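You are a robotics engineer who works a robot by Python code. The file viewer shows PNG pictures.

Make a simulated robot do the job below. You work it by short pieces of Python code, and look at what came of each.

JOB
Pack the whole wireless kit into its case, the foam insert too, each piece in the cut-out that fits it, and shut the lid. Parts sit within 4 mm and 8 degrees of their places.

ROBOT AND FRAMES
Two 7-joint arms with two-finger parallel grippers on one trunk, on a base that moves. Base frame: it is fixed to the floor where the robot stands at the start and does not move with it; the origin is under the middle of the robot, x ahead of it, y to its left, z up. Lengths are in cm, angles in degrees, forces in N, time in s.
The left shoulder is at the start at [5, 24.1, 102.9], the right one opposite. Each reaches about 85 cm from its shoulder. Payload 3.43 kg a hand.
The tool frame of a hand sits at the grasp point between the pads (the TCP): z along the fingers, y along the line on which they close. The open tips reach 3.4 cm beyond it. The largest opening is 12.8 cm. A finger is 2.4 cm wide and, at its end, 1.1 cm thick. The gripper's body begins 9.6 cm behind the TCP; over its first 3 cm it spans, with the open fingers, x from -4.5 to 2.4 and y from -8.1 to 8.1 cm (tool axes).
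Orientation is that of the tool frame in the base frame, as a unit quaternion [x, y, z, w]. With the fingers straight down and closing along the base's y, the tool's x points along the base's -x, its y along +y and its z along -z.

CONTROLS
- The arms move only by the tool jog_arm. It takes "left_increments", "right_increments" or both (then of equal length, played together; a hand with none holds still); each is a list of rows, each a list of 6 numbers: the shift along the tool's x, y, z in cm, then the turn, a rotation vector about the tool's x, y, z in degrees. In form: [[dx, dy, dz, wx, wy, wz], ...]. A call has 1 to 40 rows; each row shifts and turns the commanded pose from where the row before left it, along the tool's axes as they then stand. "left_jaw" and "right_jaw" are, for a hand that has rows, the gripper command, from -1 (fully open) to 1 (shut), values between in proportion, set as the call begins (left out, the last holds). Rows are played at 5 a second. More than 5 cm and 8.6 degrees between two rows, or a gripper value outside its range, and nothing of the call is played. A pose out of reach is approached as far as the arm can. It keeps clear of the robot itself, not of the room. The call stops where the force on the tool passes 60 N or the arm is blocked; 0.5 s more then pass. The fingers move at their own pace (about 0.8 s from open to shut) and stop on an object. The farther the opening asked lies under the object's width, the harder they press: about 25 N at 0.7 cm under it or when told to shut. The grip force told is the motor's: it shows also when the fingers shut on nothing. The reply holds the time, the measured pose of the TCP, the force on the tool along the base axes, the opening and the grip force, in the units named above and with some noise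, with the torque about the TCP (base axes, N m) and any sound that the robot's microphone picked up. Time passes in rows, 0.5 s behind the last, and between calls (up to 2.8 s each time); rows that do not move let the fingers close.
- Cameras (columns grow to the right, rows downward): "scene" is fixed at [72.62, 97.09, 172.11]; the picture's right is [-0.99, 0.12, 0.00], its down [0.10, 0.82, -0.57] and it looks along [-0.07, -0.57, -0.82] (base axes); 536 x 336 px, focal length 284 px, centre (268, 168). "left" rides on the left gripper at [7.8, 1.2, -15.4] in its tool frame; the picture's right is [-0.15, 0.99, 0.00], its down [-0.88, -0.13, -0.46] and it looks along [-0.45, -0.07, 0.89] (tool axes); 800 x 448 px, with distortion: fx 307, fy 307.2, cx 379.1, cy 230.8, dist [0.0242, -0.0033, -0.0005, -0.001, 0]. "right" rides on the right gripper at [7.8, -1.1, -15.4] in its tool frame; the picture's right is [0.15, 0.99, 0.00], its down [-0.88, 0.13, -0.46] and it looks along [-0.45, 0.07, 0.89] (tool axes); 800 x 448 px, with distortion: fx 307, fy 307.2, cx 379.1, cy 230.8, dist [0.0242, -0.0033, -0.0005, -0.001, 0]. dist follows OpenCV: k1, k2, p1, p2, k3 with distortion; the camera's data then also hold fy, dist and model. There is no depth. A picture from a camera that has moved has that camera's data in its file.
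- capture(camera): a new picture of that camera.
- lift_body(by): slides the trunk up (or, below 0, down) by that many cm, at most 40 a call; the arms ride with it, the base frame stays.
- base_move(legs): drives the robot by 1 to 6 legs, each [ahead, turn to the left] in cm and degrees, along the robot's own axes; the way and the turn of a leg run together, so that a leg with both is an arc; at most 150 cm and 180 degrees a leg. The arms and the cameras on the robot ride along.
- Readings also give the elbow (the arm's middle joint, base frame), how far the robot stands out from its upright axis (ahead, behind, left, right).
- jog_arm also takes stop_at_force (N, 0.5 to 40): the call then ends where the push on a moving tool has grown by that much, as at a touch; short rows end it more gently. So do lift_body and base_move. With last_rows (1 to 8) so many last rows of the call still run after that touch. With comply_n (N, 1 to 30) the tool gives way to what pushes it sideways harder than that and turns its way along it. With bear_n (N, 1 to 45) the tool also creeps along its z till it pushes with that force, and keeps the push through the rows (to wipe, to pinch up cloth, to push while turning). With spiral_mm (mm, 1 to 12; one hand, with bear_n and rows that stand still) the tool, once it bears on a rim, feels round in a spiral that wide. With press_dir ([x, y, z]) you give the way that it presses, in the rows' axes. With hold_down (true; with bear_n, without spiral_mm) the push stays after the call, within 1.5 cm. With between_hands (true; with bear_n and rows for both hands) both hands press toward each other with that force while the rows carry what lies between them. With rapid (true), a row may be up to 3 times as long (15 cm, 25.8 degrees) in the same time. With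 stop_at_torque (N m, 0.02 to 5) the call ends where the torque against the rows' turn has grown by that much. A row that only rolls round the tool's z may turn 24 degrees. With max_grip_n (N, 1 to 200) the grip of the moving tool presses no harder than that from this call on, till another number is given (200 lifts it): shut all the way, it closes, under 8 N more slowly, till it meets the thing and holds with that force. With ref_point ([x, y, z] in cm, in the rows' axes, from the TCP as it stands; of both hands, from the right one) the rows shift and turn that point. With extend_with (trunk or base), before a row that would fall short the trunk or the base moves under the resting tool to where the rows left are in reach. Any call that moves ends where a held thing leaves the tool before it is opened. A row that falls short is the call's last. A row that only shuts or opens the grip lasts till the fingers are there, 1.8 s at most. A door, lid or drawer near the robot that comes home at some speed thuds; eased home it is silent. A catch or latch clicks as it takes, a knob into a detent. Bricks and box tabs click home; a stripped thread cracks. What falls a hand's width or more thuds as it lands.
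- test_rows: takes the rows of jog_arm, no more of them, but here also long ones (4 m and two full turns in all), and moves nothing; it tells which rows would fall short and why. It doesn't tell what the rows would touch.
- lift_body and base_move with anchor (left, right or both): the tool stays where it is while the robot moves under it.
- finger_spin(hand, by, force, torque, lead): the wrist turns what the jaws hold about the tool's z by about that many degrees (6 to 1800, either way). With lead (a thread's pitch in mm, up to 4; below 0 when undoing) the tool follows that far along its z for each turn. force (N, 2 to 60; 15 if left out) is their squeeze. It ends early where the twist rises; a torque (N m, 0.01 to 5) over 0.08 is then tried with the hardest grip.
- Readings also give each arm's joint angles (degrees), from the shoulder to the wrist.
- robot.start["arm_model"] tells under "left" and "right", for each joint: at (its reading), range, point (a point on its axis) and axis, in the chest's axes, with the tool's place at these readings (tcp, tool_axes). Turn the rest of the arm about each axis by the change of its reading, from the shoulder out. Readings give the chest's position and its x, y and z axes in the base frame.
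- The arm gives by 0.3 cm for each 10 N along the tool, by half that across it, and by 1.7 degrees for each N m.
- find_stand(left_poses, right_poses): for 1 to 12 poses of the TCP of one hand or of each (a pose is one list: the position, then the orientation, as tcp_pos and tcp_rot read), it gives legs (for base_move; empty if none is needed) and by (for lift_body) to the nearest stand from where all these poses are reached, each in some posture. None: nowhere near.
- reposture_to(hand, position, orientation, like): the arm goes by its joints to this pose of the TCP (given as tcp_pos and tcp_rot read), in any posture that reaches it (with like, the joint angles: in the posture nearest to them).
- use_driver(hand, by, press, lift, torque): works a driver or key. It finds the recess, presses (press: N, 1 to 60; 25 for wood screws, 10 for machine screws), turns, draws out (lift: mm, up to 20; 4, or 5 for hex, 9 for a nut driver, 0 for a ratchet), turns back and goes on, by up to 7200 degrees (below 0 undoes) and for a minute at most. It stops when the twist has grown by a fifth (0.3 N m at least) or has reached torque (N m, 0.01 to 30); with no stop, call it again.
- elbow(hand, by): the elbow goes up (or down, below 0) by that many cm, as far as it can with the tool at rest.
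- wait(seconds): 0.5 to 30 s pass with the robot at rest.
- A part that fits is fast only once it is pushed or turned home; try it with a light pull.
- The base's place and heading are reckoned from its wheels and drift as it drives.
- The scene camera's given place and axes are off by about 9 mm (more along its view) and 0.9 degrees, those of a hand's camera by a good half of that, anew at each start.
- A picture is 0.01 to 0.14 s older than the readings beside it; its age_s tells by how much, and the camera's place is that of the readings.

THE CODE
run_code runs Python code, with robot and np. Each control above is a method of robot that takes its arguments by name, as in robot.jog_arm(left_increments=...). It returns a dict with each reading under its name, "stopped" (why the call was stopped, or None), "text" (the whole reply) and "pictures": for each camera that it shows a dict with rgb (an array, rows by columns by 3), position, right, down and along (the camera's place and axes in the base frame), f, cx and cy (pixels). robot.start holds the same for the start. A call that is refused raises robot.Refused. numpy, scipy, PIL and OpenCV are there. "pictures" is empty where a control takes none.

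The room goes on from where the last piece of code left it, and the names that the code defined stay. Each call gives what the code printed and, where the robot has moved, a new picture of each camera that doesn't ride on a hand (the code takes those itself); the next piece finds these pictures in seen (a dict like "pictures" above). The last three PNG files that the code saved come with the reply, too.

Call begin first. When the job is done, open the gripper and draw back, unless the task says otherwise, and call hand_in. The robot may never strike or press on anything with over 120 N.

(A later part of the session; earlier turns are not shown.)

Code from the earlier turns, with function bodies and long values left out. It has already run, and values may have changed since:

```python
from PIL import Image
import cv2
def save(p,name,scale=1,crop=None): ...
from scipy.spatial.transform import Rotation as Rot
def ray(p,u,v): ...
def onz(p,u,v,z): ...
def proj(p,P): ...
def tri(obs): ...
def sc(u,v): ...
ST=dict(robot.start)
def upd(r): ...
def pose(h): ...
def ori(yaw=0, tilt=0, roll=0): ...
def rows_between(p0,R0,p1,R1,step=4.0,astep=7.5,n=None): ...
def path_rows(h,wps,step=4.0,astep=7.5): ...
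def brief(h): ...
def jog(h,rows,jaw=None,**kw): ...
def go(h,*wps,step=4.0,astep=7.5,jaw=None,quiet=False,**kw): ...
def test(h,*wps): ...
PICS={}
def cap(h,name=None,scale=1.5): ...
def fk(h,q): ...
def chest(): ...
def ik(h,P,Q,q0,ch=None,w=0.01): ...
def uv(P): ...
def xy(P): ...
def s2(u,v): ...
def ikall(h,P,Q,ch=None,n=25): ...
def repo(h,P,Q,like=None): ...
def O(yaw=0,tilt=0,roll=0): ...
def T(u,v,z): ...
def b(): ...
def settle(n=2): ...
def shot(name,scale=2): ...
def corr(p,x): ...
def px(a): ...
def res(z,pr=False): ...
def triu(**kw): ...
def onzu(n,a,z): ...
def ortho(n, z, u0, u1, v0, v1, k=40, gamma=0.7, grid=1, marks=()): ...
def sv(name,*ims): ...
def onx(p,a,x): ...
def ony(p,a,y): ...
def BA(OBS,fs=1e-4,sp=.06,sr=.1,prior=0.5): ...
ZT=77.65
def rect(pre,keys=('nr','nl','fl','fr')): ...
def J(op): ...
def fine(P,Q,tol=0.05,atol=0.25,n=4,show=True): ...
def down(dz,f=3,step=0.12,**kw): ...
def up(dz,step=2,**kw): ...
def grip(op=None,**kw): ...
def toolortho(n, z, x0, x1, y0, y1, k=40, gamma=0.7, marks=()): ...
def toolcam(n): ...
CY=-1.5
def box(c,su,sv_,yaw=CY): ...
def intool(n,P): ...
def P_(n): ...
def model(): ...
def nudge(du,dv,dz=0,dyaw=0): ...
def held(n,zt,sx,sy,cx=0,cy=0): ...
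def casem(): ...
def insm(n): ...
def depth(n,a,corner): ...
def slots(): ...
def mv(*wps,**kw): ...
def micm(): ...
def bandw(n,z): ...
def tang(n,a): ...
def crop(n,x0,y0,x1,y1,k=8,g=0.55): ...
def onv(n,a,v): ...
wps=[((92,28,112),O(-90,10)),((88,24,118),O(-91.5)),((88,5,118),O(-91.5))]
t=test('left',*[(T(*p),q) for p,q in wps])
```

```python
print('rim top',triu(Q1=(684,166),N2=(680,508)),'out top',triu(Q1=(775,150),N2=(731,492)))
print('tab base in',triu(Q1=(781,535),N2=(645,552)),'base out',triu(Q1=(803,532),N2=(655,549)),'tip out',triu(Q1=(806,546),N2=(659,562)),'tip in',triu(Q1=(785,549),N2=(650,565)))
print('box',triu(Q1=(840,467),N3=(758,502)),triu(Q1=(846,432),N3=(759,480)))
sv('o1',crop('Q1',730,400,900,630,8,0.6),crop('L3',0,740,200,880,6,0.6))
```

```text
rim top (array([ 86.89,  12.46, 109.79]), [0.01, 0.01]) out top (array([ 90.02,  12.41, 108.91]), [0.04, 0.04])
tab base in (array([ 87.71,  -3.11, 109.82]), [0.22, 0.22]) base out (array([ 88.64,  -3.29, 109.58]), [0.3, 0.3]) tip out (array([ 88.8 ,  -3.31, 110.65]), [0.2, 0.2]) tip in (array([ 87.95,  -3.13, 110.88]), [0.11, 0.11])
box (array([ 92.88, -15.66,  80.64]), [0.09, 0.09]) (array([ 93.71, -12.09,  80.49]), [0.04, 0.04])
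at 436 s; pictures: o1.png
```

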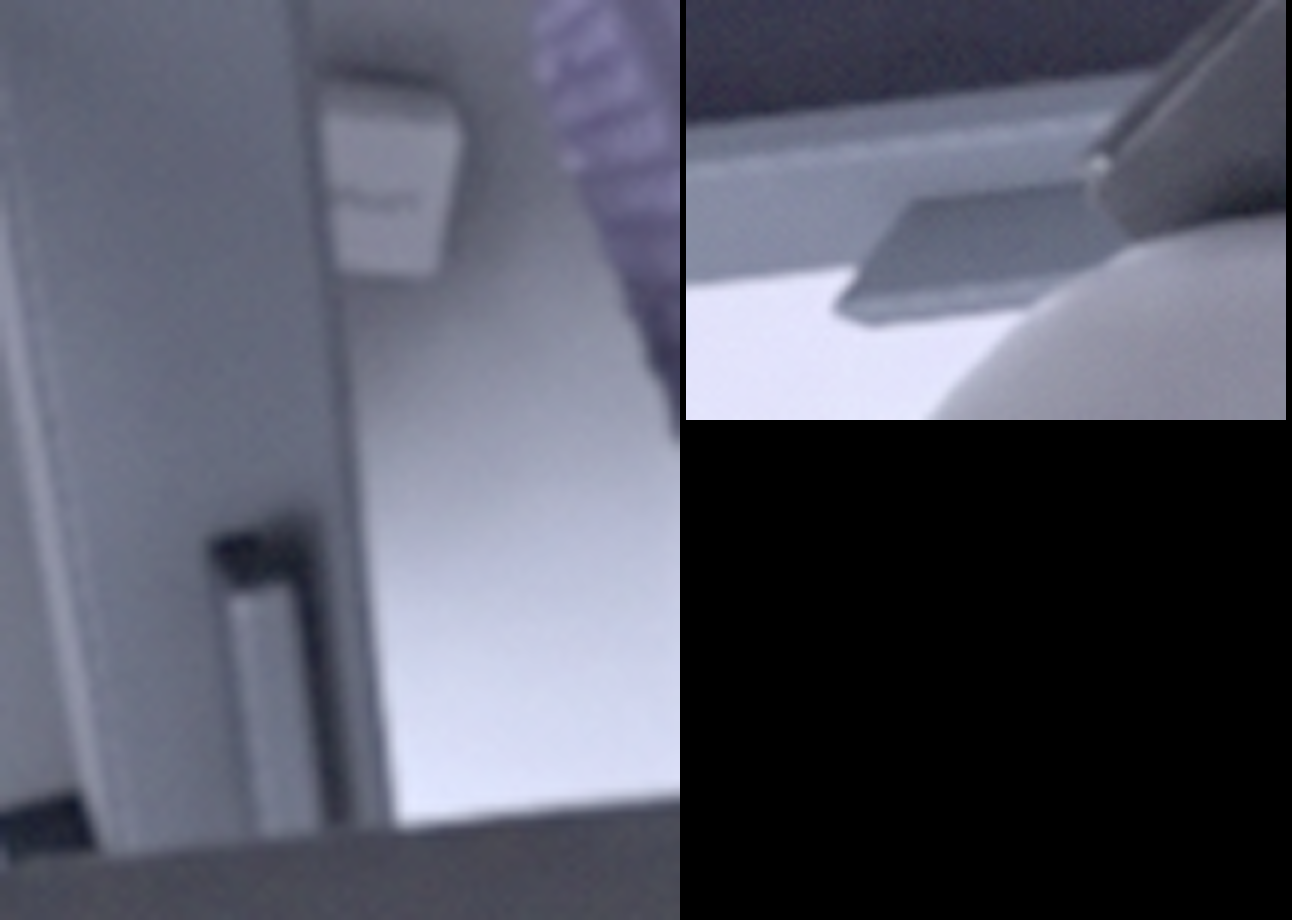

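```python
HU,HZ,LL=80.2,84.1,26.5
def lidpt(th,r,n,v=5):
    a=np.radians(th);du=-r*np.cos(a)+n*np.sin(a);z=HZ+r*np.sin(a)+n*np.cos(a)
    return np.array([HU,5,z])+Rot.from_euler('z',CY,degrees=True).apply([du,v-5,0])
def straddle(th,op=6.0):
    a=np.radians(th);c=lidpt(th,LL,1.62)
    return c+[max(1.62*np.sin(a),1.62/np.sin(a)+3.3/np.tan(a))-op/2,0,0.5]
Ql=O(-91.5)
print([straddle(t) for t in(104,90,80,65,55)])
print(test('left',*[(T(*straddle(t)),Ql) for t in(104,90,80,70,60,55)]))
mv(((88.27,5,114.5),Ql),step=1.2,jaw=J(6))
r=mv(((88.27,5,109.9),Ql),step=0.5,stop_at_force=4);assert not r['stopped']
shot('Q2')
for th in(100,95,90,85,80):
    r=mv((straddle(th),Ql),step=0.5,stop_at_force=12)
    if r['stopped']:break
    settle(3);print('   mean',uv(ST['left_mean force']))
shot('Q3')
```

```text
[array([ 86.75,   4.79, 109.92]), array([ 80.44,   4.96, 111.1 ]), array([ 76.42,   5.08, 110.98]), array([ 70.8 ,   5.25, 109.3 ]), array([ 67.62,   5.36, 107.24])]
every row is in reach
t 437.5 uvz [ 88.24   4.94 114.5 ] yaw -91.4 z [0.003, 0.003] F [0.5 0.2 0.4] M [-0.03  0.01 -0.02] op 6.01 g 0.1 q [115, 26, 76, 76, -112, -98, -106] el [ 59.  -0. 133.] 
t 439.8 uvz [ 88.34   5.16 109.96] yaw -91.6 z [-0.008, 0.001] F [ 0.9 -0.5 -0.1] M [-0.02  0.01  0.03] op 6.01 g 0.2 q [111, 26, 81, 80, -108, -93, -108] el [ 59.  -1. 131.] 
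t 442.1 uvz [ 84.68   4.79 110.5 ] yaw -91.6 z [-0.001, 0.004] F [ 2.1 -0.5  0.5] M [0.   0.01 0.  ] op 6.03 g 1.1 q [110, 19, 80, 89, -109, -94, -110] el [ 56.  -3. 131.] 
   mean [1.28 0.38 0.64]
t 444.1 uvz [ 82.77   4.96 110.76] yaw -91.6 z [-0.003, 0.003] F [ 0.7 -0.2  0.3] M [ 0.02  0.01 -0.01] op 6.02 g 1.0 q [111, 16, 80, 93, -110, -93, -111] el [ 54.  -3. 132.] 
   mean [ 0.38  0.11 -0.04]
t 446.2 uvz [ 80.47   4.96 111.03] yaw -91.6 z [0.008, -0.004] F [ 1.  -0.9  0.1] M [ 0.04 -0.07  0.02] op 6.02 g 0.1 q [110, 11, 79, 99, -110, -93, -112] el [ 52.  -4. 132.] 
   mean [ 0.6  -0.12  0.22]
t 448.4 uvz [ 78.4    5.05 111.13] yaw -91.6 z [0.003, -0.0] F [0.  0.3 0.2] M [ 0.01 -0.03  0.  ] op 6.01 g 0.1 q [110, 8, 78, 103, -111, -94, -113] el [ 50.  -4. 132.] 
   mean [ 0.58  0.2  -0.17]
t 450.5 uvz [ 76.33   5.   111.17] yaw -91.6 z [0.003, -0.0] F [0.4 0.1 0.6] M [-0.03 -0.09 -0.03] op 6.01 g 0.1 q [109, 5, 78, 107, -111, -94, -114] el [ 48.  -5. 132.] 
   mean [-0.12  0.17  0.09]
at 452 s; pictures: scene, Q2.png, Q3.png
```

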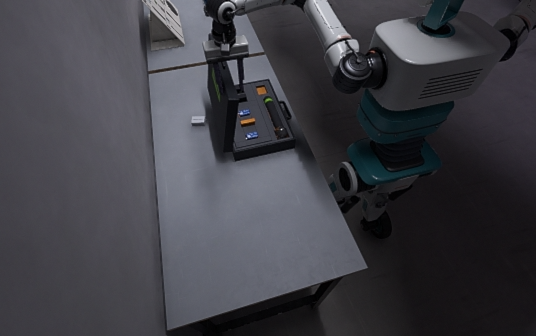

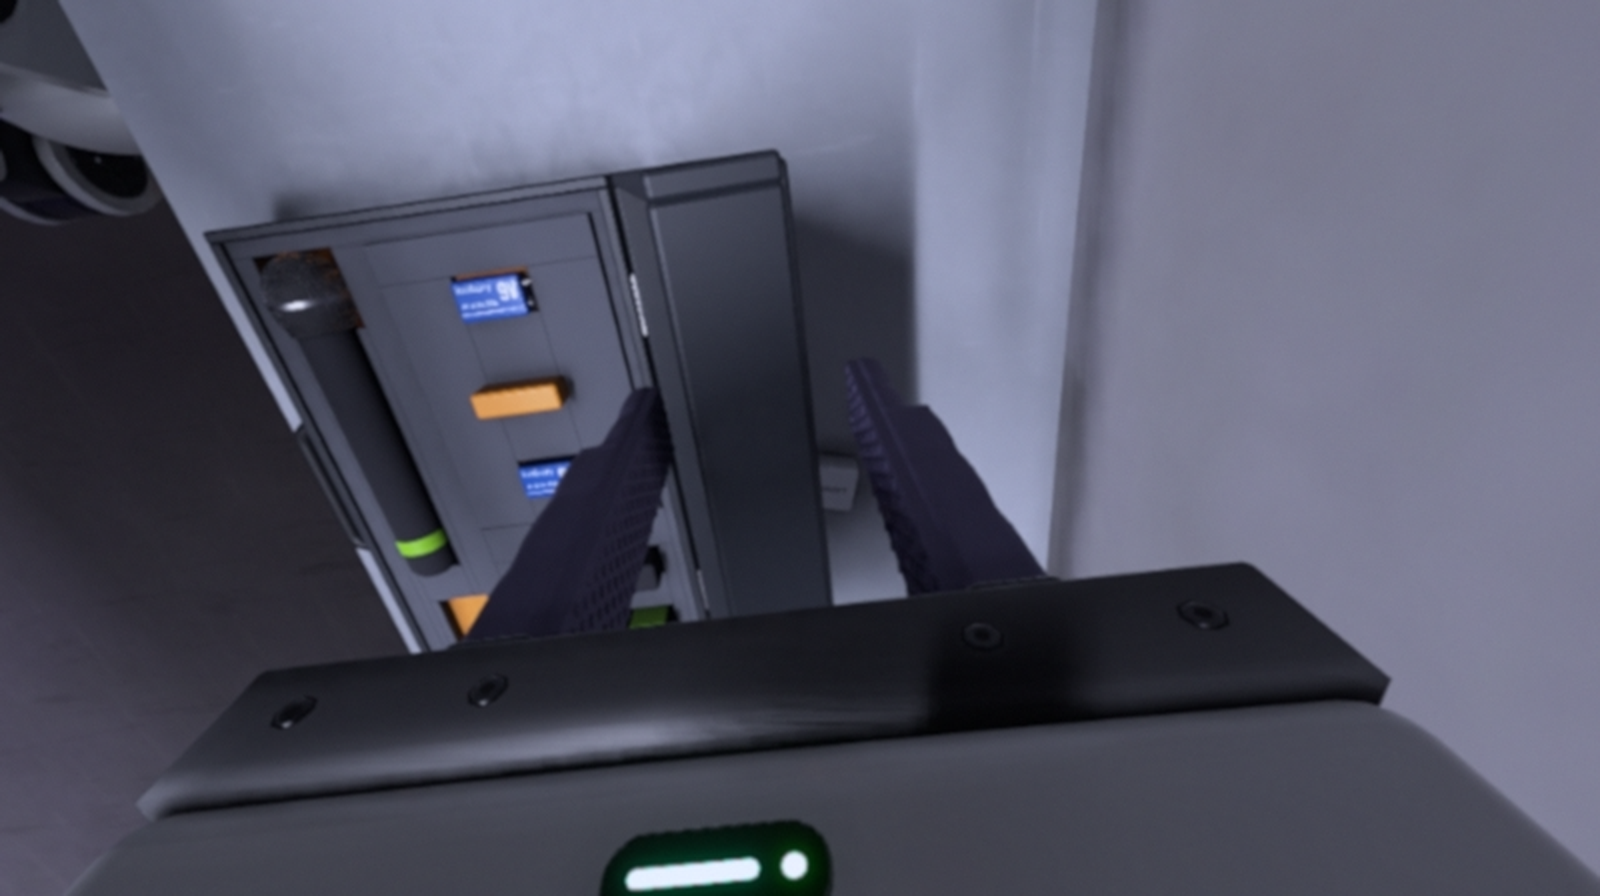

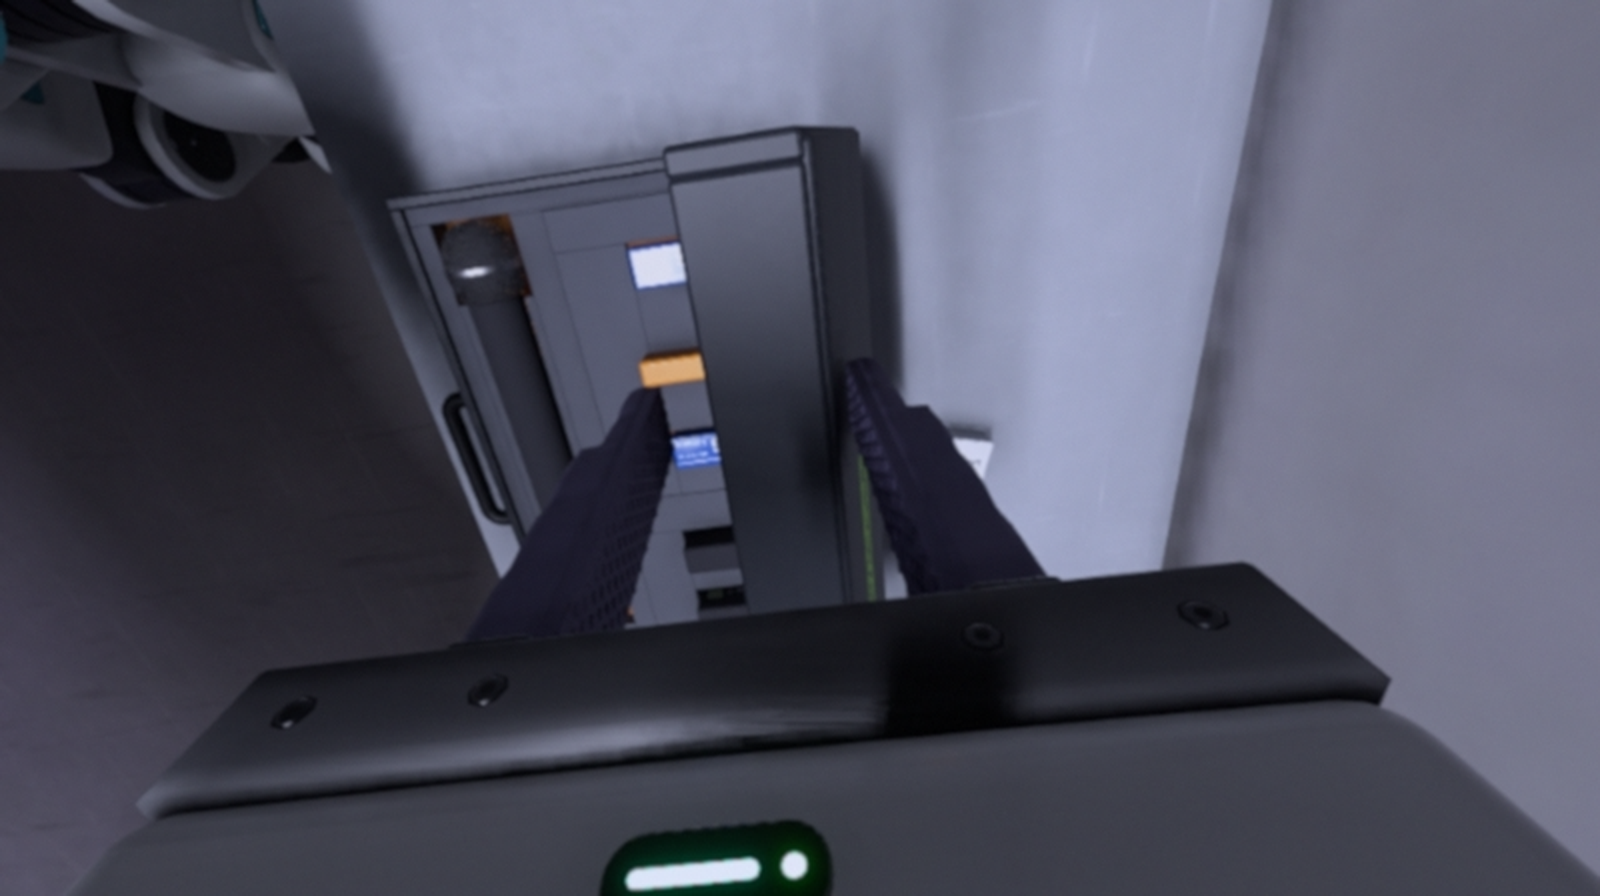

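```python
import inspect
b()
shot('R0')
r=robot.capture(camera='scene')
from PIL import Image
im=Image.fromarray(r['pictures']['scene']['rgb']); im.resize((1608,1008),Image.LANCZOS).save('scene.png')
```

```text
t 451.7 uvz [ 76.38   5.02 111.16] yaw -91.6 z [0.0, 0.0] F [-0.1  0.   0.6] M [-0.05 -0.01  0.01] op 6.01 g 0.0 q [109, 5, 78, 107, -112, -94, -114] el [ 48.  -5. 132.] 
at 452 s; pictures: scene, R0.png, scene.png
```

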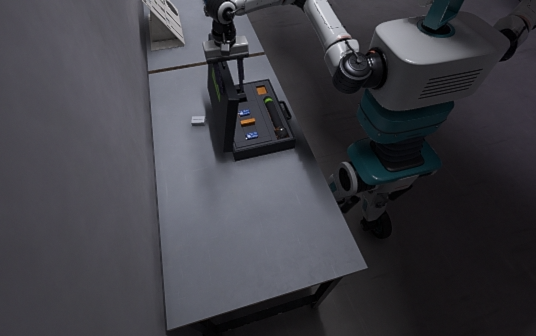

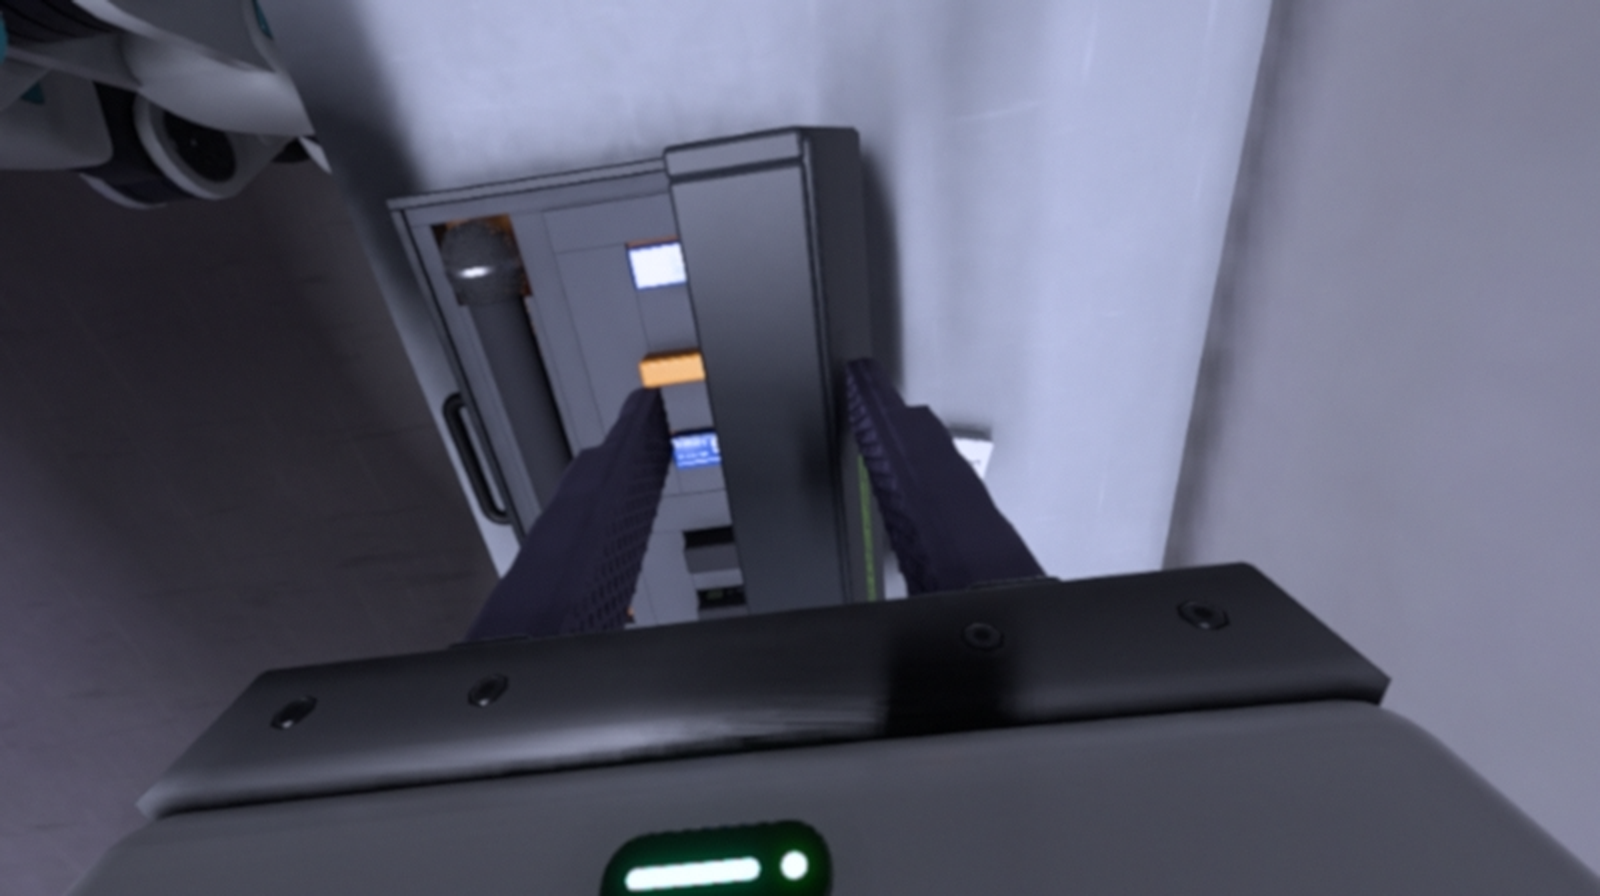

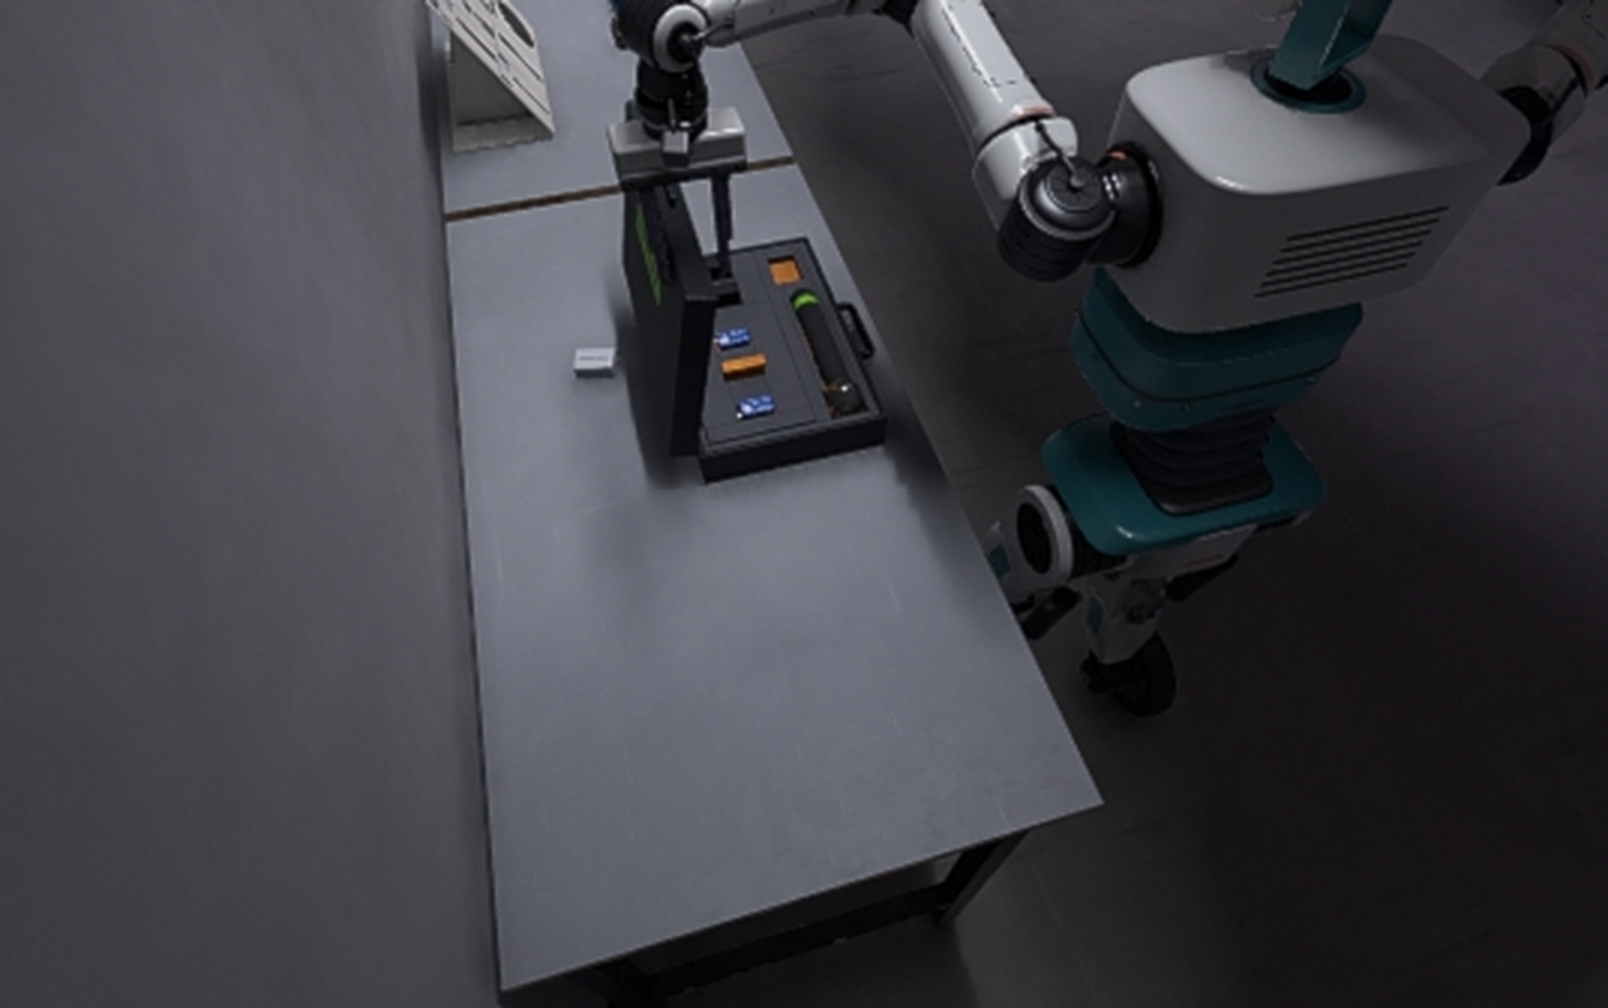

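```python
for th in (75,70):
    mv((straddle(th),Ql),step=0.5,stop_at_force=12)
    upd(robot.wait(seconds=1.0)); b()
    shot('R%d'%th)
```

```text
t 453.5 uvz [ 74.46   5.17 110.46] yaw -91.6 z [0.0, 0.0] F [-1.1 -0.6  0.1] M [ 0.03  0.01 -0.01] op 6.01 g 0.1 q [108, 1, 78, 111, -111, -93, -115] el [ 46.  -5. 131.] 
t 454.5 uvz [ 74.47   5.16 110.45] yaw -91.6 z [0.0, 0.0] F [ 0.5 -0.6 -0.8] M [-0.01  0.03 -0.01] op 6.01 g 0.1 q [108, 1, 78, 111, -111, -93, -115] el [ 46.  -5. 132.] 
t 456.3 uvz [ 72.57   5.14 110.04] yaw -91.6 z [0.0, 0.0] F [ 0.4 -0.9 -0.3] M [ 0.02 -0.02  0.01] op 6.01 g 0.2 q [108, -2, 78, 115, -111, -93, -115] el [ 44.  -5. 131.] 
t 457.3 uvz [ 72.55   5.13 110.08] yaw -90.9 z [0.004, -0.002] F [-0.4 -0.3 -0.2] M [-0.    0.04  0.  ] op 6.01 g 0.0 q [108, -2, 78, 115, -111, -93, -115] el [ 45.  -5. 131.]
at 458 s; pictures: scene, R75.png, R70.png
```

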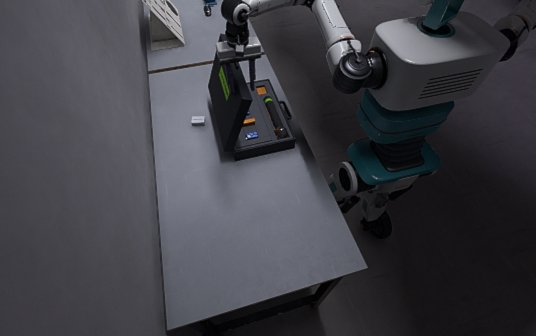

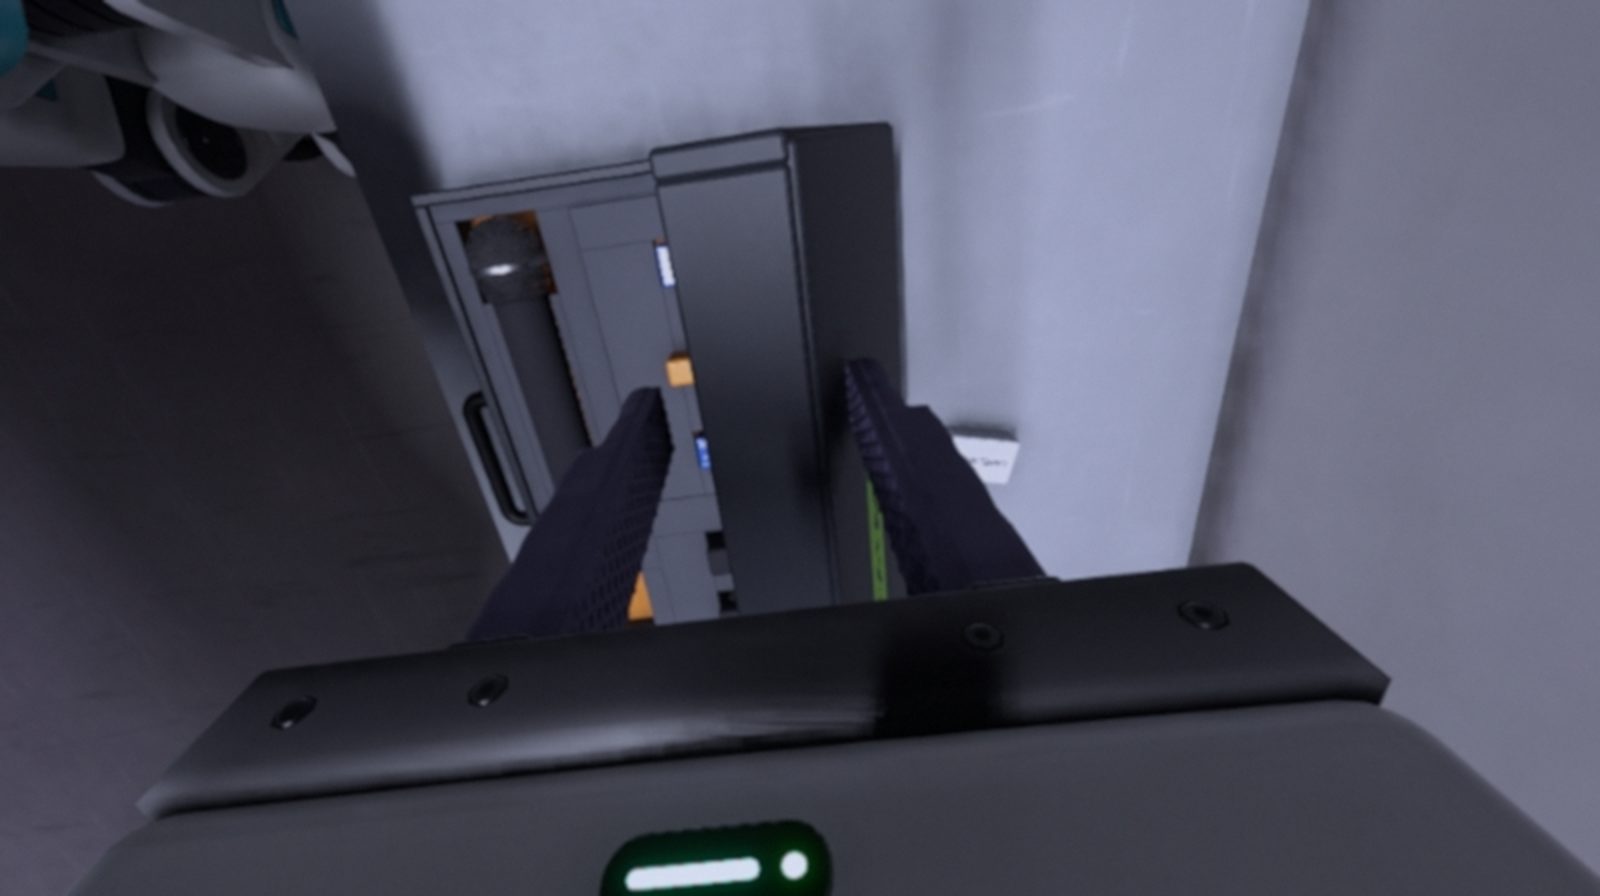

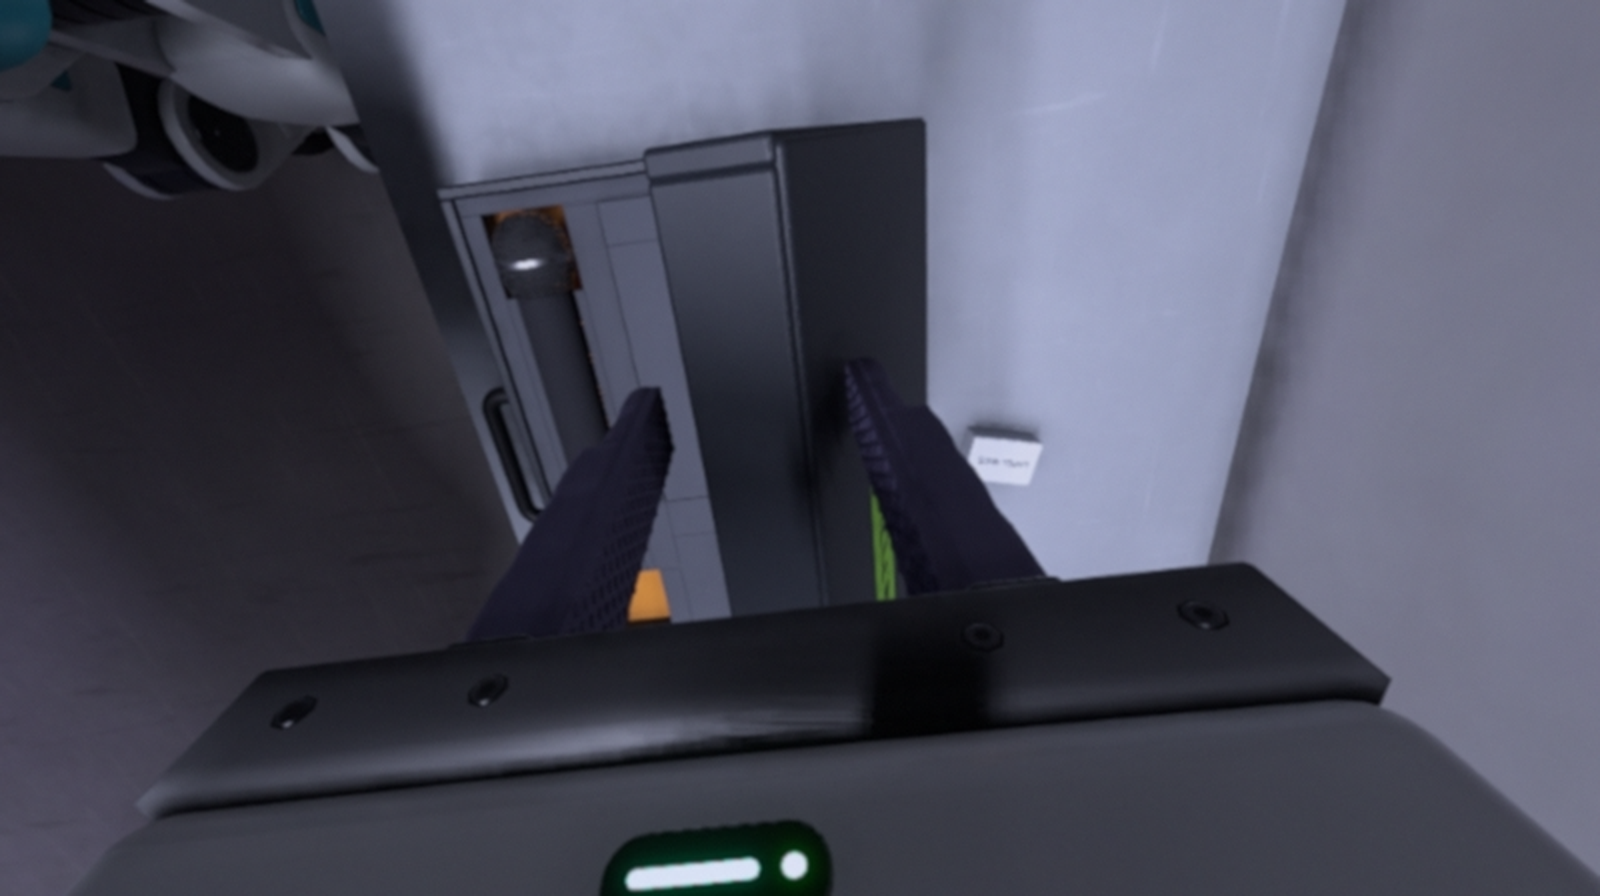

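```python
upd(robot.wait(seconds=15)); b()
shot('R70b')
A=PICS['R70']['rgb'] if isinstance(PICS['R70'],dict) else None
B=PICS['R70b']['rgb']
sv('cmp',cv2.resize(A[50:320,280:480],None,fx=4,fy=4,interpolation=cv2.INTER_CUBIC),cv2.resize(B[50:320,280:480],None,fx=4,fy=4,interpolation=cv2.INTER_CUBIC))
print(robot.start['arm_model']['left'])
```

```text
t 472.8 uvz [ 72.56   5.14 110.07] yaw -90.9 z [0.004, -0.002] F [ 0.3  0.7 -0.4] M [ 0.03 -0.04 -0.01] op 6.01 g 0.1 q [108, -2, 78, 115, -111, -93, -115] el [ 45.  -5. 131.] 
{'at': [1.73, 130.99, 30.15, 109.13, 139.73, -99.65, 34.52], 'range': [[-66.0, 170.0], [-23.0, 147.0], [-147.0, 147.0], [2.0, 144.0], [-164.0, 164.0], [-115.0, 115.0], [-172.0, 172.0]], 'point': [[5.0, 17.67, 0.0], [5.0, 24.11, 0.0], [4.82, 31.13, 6.1], [6.09, 46.85, 21.14], [14.41, 42.7, 24.25], [30.98, 31.31, 27.67], [30.98, 31.31, 22.17]], 'axis': [[0.0, -1.0, 0.0], [0.9995, 0.0, 0.0302], [0.0198, -0.7548, -0.6557], [0.5217, 0.5673, -0.6372], [-0.8123, 0.5586, -0.1678], [-0.5667, -0.8239, 0.0], [-0.0001, 0.0001, 1.0]], 'slides': [False, False, False, False, False, False, False], 'tcp': [30.98, 31.3, 4.07], 'tool_axes': [[-1.0, 0.0, -0.0001], [0.0, 1.0, -0.0001], [0.0001, -0.0001, -1.0]]}
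at 473 s; pictures: scene, R70b.png, cmp.png
```

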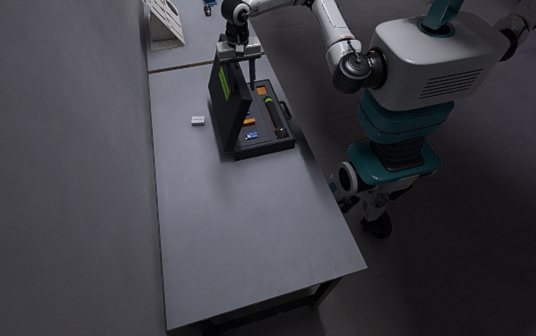

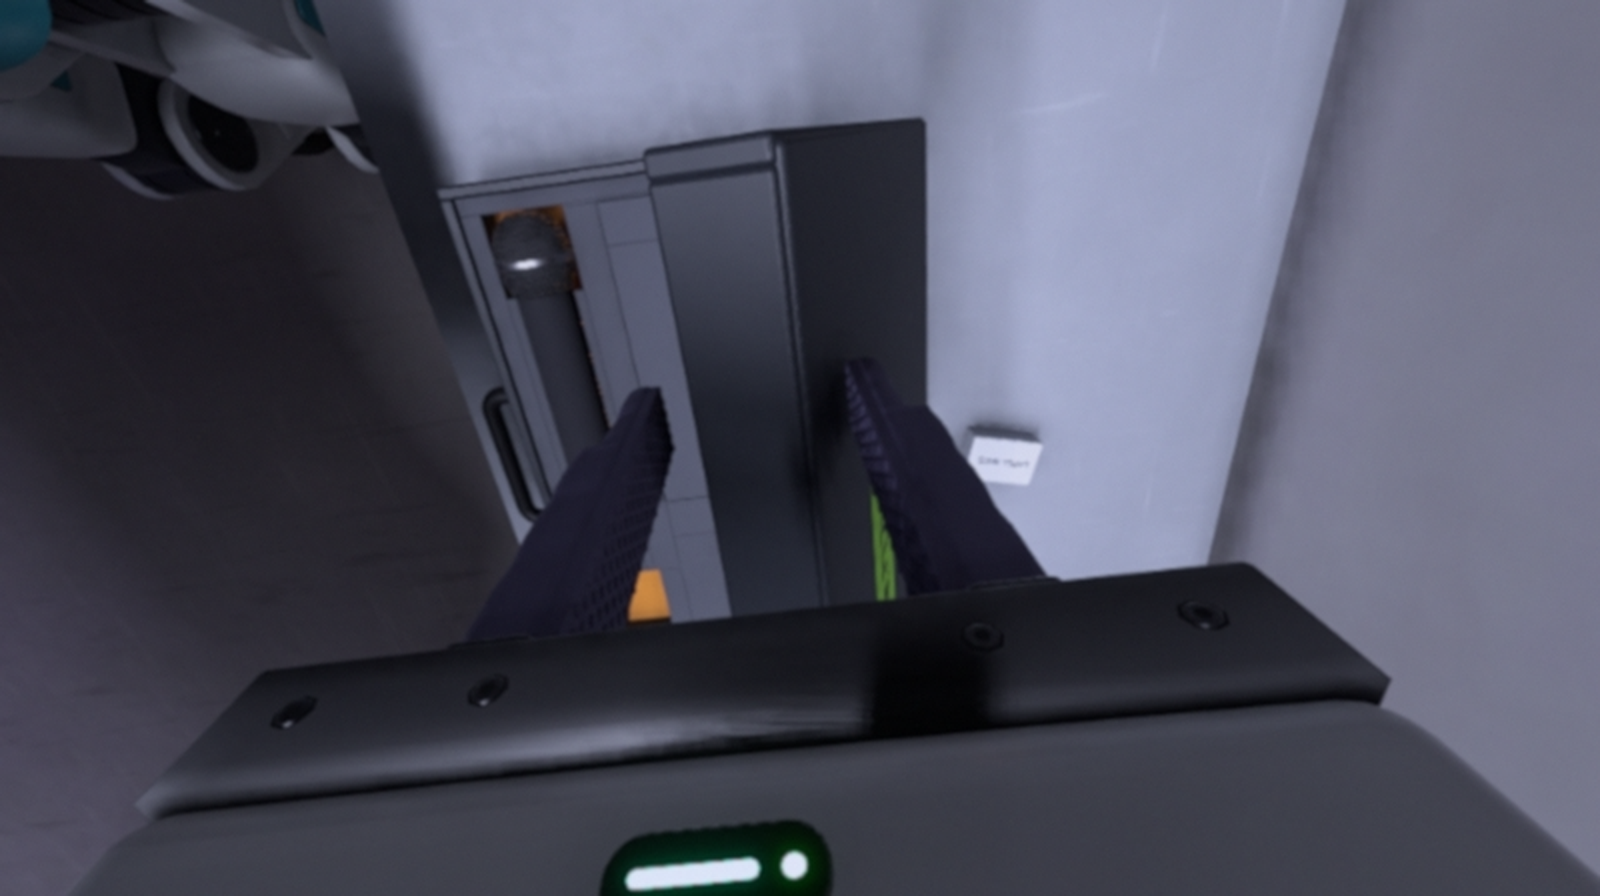

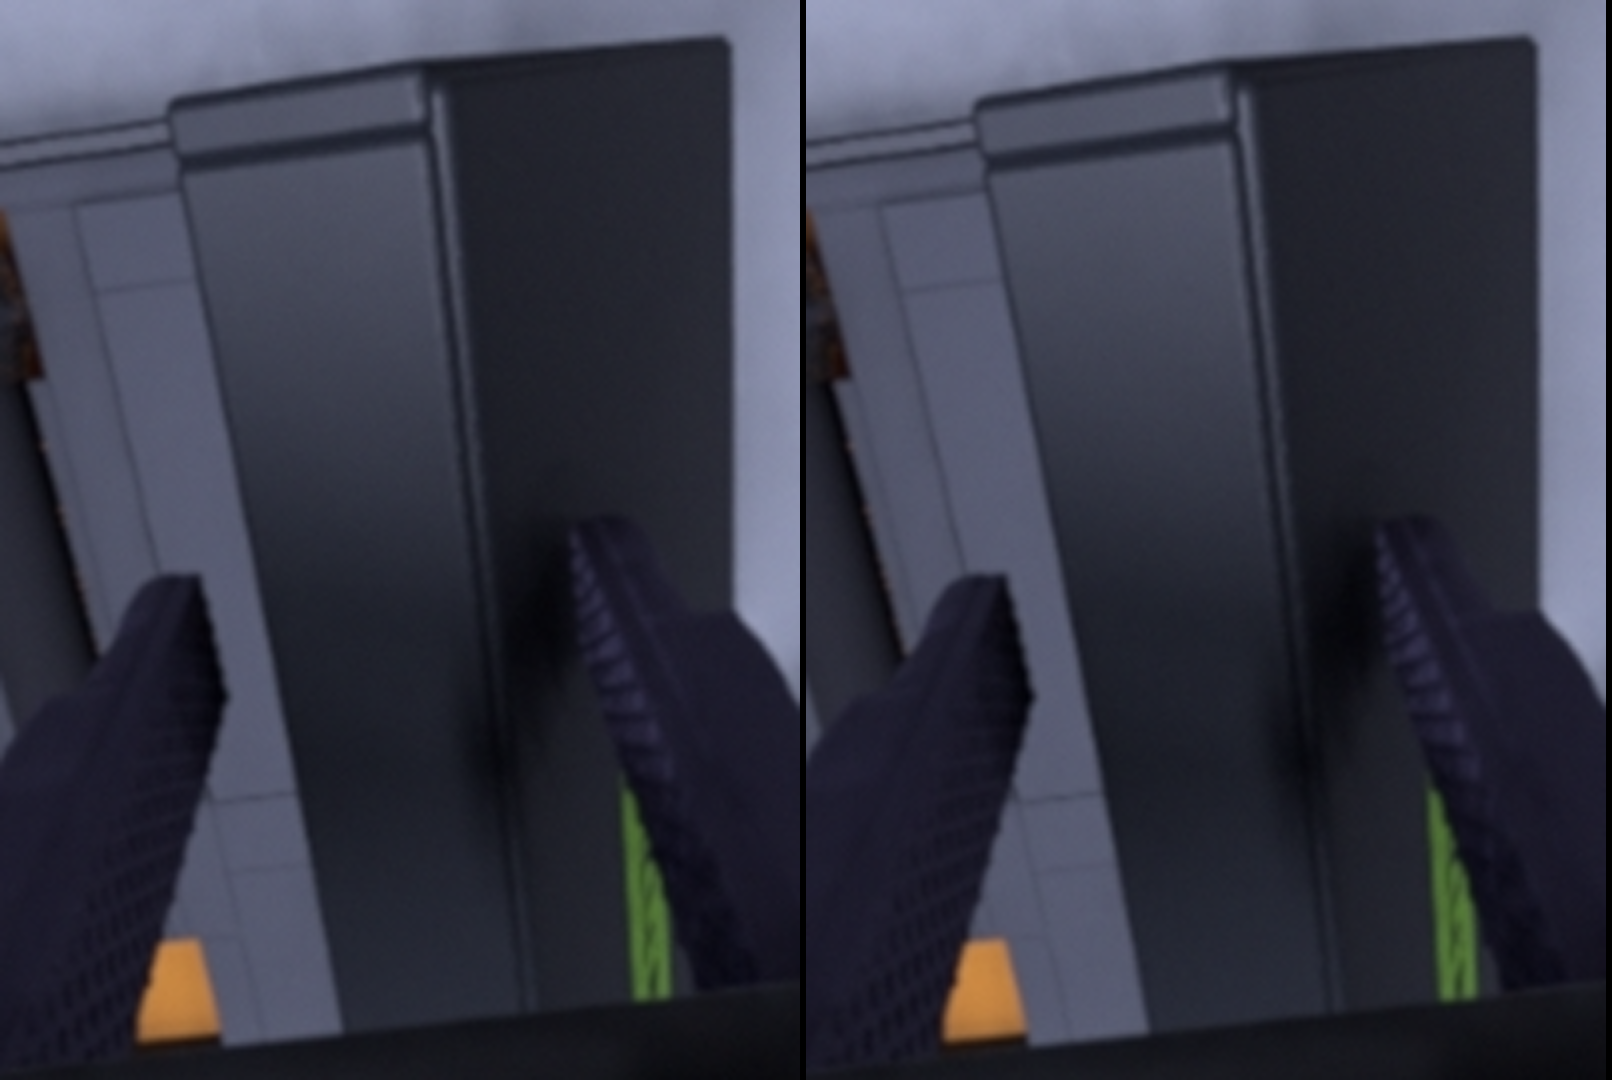

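```python
grip(8.0); upd(robot.wait(seconds=2)); shot('R70c')
def lidcloud(th):
    P=[lidpt(th,r,n,v) for r in np.linspace(0,LL,14) for n in (0,3.25) for v in np.linspace(-27,12.5,21)]
    P+=[lidpt(th,LL+1.3,n,v) for n in (1.3,2.2) for v in np.linspace(-11.2,-3.2,5)]
    return np.array(P)
def segd(P,a,b_):
    d=b_-a;t=np.clip((P-a)@d/(d@d),0,1);return np.linalg.norm(P-a-t[:,None]*d,axis=1).min()
def armclr(q,th=70,ch=None):
    c,C=ch or chest();p,R,pts=fk('left',q);W=np.array([uv(C.apply(x)+c) for x in pts]);t=uv(C.apply(p)+c)
    L=lidcloud(th);w=W[5];fl=t+(w-t)*9.6/23.6
    return dict(upper=round(segd(L,W[1],W[3]),1),fore=round(segd(L,W[3],w),1),wrist=round(segd(L,w,fl),1),el=W[3].round(0))
c,C=chest();print(uv(c),C.apply([1,0,0]))
q0=np.array(ST['left_joint angles'],float);print(armclr(q0))
for d in (0,10,20,30,40):
    ch=(c+C.apply([d,0,0]),C)
    S=ikall('left',T(90.3,-14,83),O(166),ch,n=40)
    print('d',d,len(S))
    S=sorted(S,key=lambda s:-armclr(s[1],70,ch)['fore'])
    for m,q,el in S[:6]: print('  ',round(m),q.round(),armclr(q,70,ch))
```

```text
t 474.8 uvz [ 72.56   5.14 110.07] yaw -90.9 z [0.004, -0.002] F [-1.  -0.4  0.1] M [ 0.02 -0.   -0.01] op 7.99 g 0.1 q [108, -2, 78, 115, -111, -93, -115] el [ 45.  -5. 131.] 
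[ 20.55  30.14 121.37] [ 0.13 -0.99  0.  ]
{'upper': np.float64(31.0), 'fore': np.float64(23.7), 'wrist': np.float64(9.7), 'el': array([ 44.,  -5., 131.])}
d 0 0
d 10 27
   2 [-64. 112.  -2.  54. -29.  50.  31.] {'upper': np.float64(14.6), 'fore': np.float64(9.2), 'wrist': np.float64(9.6), 'el': array([ 73.,   2., 125.])}
   31 [  83.   83. -116.   54.  -69.   63.   44.] {'upper': np.float64(9.7), 'fore': np.float64(7.7), 'wrist': np.float64(9.6), 'el': array([ 75.,   8., 120.])}
   42 [  73.   83. -105.   54.  -72.   64.   45.] {'upper': np.float64(9.2), 'fore': np.float64(7.4), 'wrist': np.float64(9.6), 'el': array([ 75.,   8., 119.])}
   50 [ 65.  83. -94.  54. -74.  65.  45.] {'upper': np.float64(8.8), 'fore': np.float64(7.2), 'wrist': np.float64(9.6), 'el': array([ 75.,   8., 119.])}
   50 [ 62.  83. -90.  54. -75.  65.  45.] {'upper': np.float64(8.6), 'fore': np.float64(7.1), 'wrist': np.float64(9.6), 'el': array([ 75.,   9., 119.])}
   50 [ 59.  83. -88.  54. -75.  65.  45.] {'upper': np.float64(8.5), 'fore': np.float64(7.0), 'wrist': np.float64(9.6), 'el': array([ 75.,   9., 119.])}
d 20 31
   35 [-31. 110. -42.  71. -23.  39.  22.] {'upper': np.float64(17.0), 'fore': np.float64(10.9), 'wrist': np.float64(9.6), 'el': array([ 73.,  -3., 129.])}
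   10 [155.  72. 137.  71. -31.  41.  26.] {'upper': np.float64(16.7), 'fore': np.float64(10.9), 'wrist': np.float64(9.6), 'el': array([ 74.,  -1., 128.])}
   40 [-22. 107. -44.  71. -34.  42.  28.] {'upper': np.float64(16.6), 'fore': np.float64(10.8), 'wrist': np.float64(9.6), 'el': array([ 74.,  -1., 128.])}
   2 [ 168.   76.  131.   71.  137.  -44. -148.] {'upper': np.float64(16.2), 'fore': np.float64(10.8), 'wrist': np.float64(9.6), 'el': array([ 74.,   1., 127.])}
   45 [  2. 102. -56.  71. -51.  47.  36.] {'upper': np.float64(15.8), 'fore': np.float64(10.5), 'wrist': np.float64(9.6), 'el': array([ 74.,   2., 126.])}
   47 [ 21. 100. -69.  71. -59.  50.  39.] {'upper': np.float64(14.7), 'fore': np.float64(10.2), 'wrist': np.float64(9.6), 'el': array([ 75.,   4., 125.])}
d 30 31
   37 [  6. 110. -80.  78. -27.  35.  14.] {'upper': np.float64(18.1), 'fore': np.float64(11.4), 'wrist': np.float64(9.6), 'el': array([ 73.,  -6., 130.])}
   36 [ -6. 111. -74.  79. -16.  34.   7.] {'upper': np.float64(18.5), 'fore': np.float64(11.4), 'wrist': np.float64(9.6), 'el': array([ 73.,  -8., 131.])}
   2 [168.  68. 108.  79. -10.  33.   3.] {'upper': np.float64(18.6), 'fore': np.float64(11.4), 'wrist': np.float64(9.6), 'el': array([ 73.,  -9., 131.])}
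   38 [ 19. 109. -87.  78. -37.  38.  20.] {'upper': np.float64(17.6), 'fore': np.float64(11.2), 'wrist': np.float64(9.6), 'el': array([ 73.,  -4., 129.])}
   38 [ 18. 109. -86.  78. -37.  37.  20.] {'upper': np.float64(17.6), 'fore': np.float64(11.2), 'wrist': np.float64(9.6), 'el': array([ 73.,  -4., 129.])}
   33 [-27. 114. -66.  79.   7.  33.  -9.] {'upper': np.float64(18.7), 'fore': np.float64(11.2), 'wrist': np.float64(9.6), 'el': array([ 72., -12., 131.])}
d 40 31
   35 [  15.  112. -103.   80.   -6.   32.  -12.] {'upper': np.float64(19.1), 'fore': np.float64(11.4), 'wrist': np.float64(9.6), 'el': array([ 73., -14., 131.])}
   36 [-20. 111. -86.  80.  29.  35. -36.] {'upper': np.float64(19.5), 'fore': np.float64(11.3), 'wrist': np.float64(9.6), 'el': array([ 73., -20., 130.])}
   34 [  20.  113. -105.   80.  -12.   32.   -8.] {'upper': np.float64(19.0), 'fore': np.float64(11.3), 'wrist': np.float64(9.6), 'el': array([ 73., -13., 131.])}
   35 [-30. 112. -81.  80.  39.  37. -41.] {'upper': np.float64(19.0), 'fore': np.float64(11.1), 'wrist': np.float64(9.6), 'el': array([ 73., -22., 130.])}
   22 [148.  68. 100.  80.  40.  38. -42.] {'upper': np.float64(18.9), 'fore': np.float64(11.0), 'wrist': np.float64(9.6), 'el': array([ 72., -22., 129.])}
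   21 [149.  68.  99.  80.  39.  37. -42.] {'upper': np.float64(19.0), 'fore': np.float64(11.0), 'wrist': np.float64(9.6), 'el': array([ 73., -22., 130.])}
at 477 s; pictures: scene, R70c.png
```

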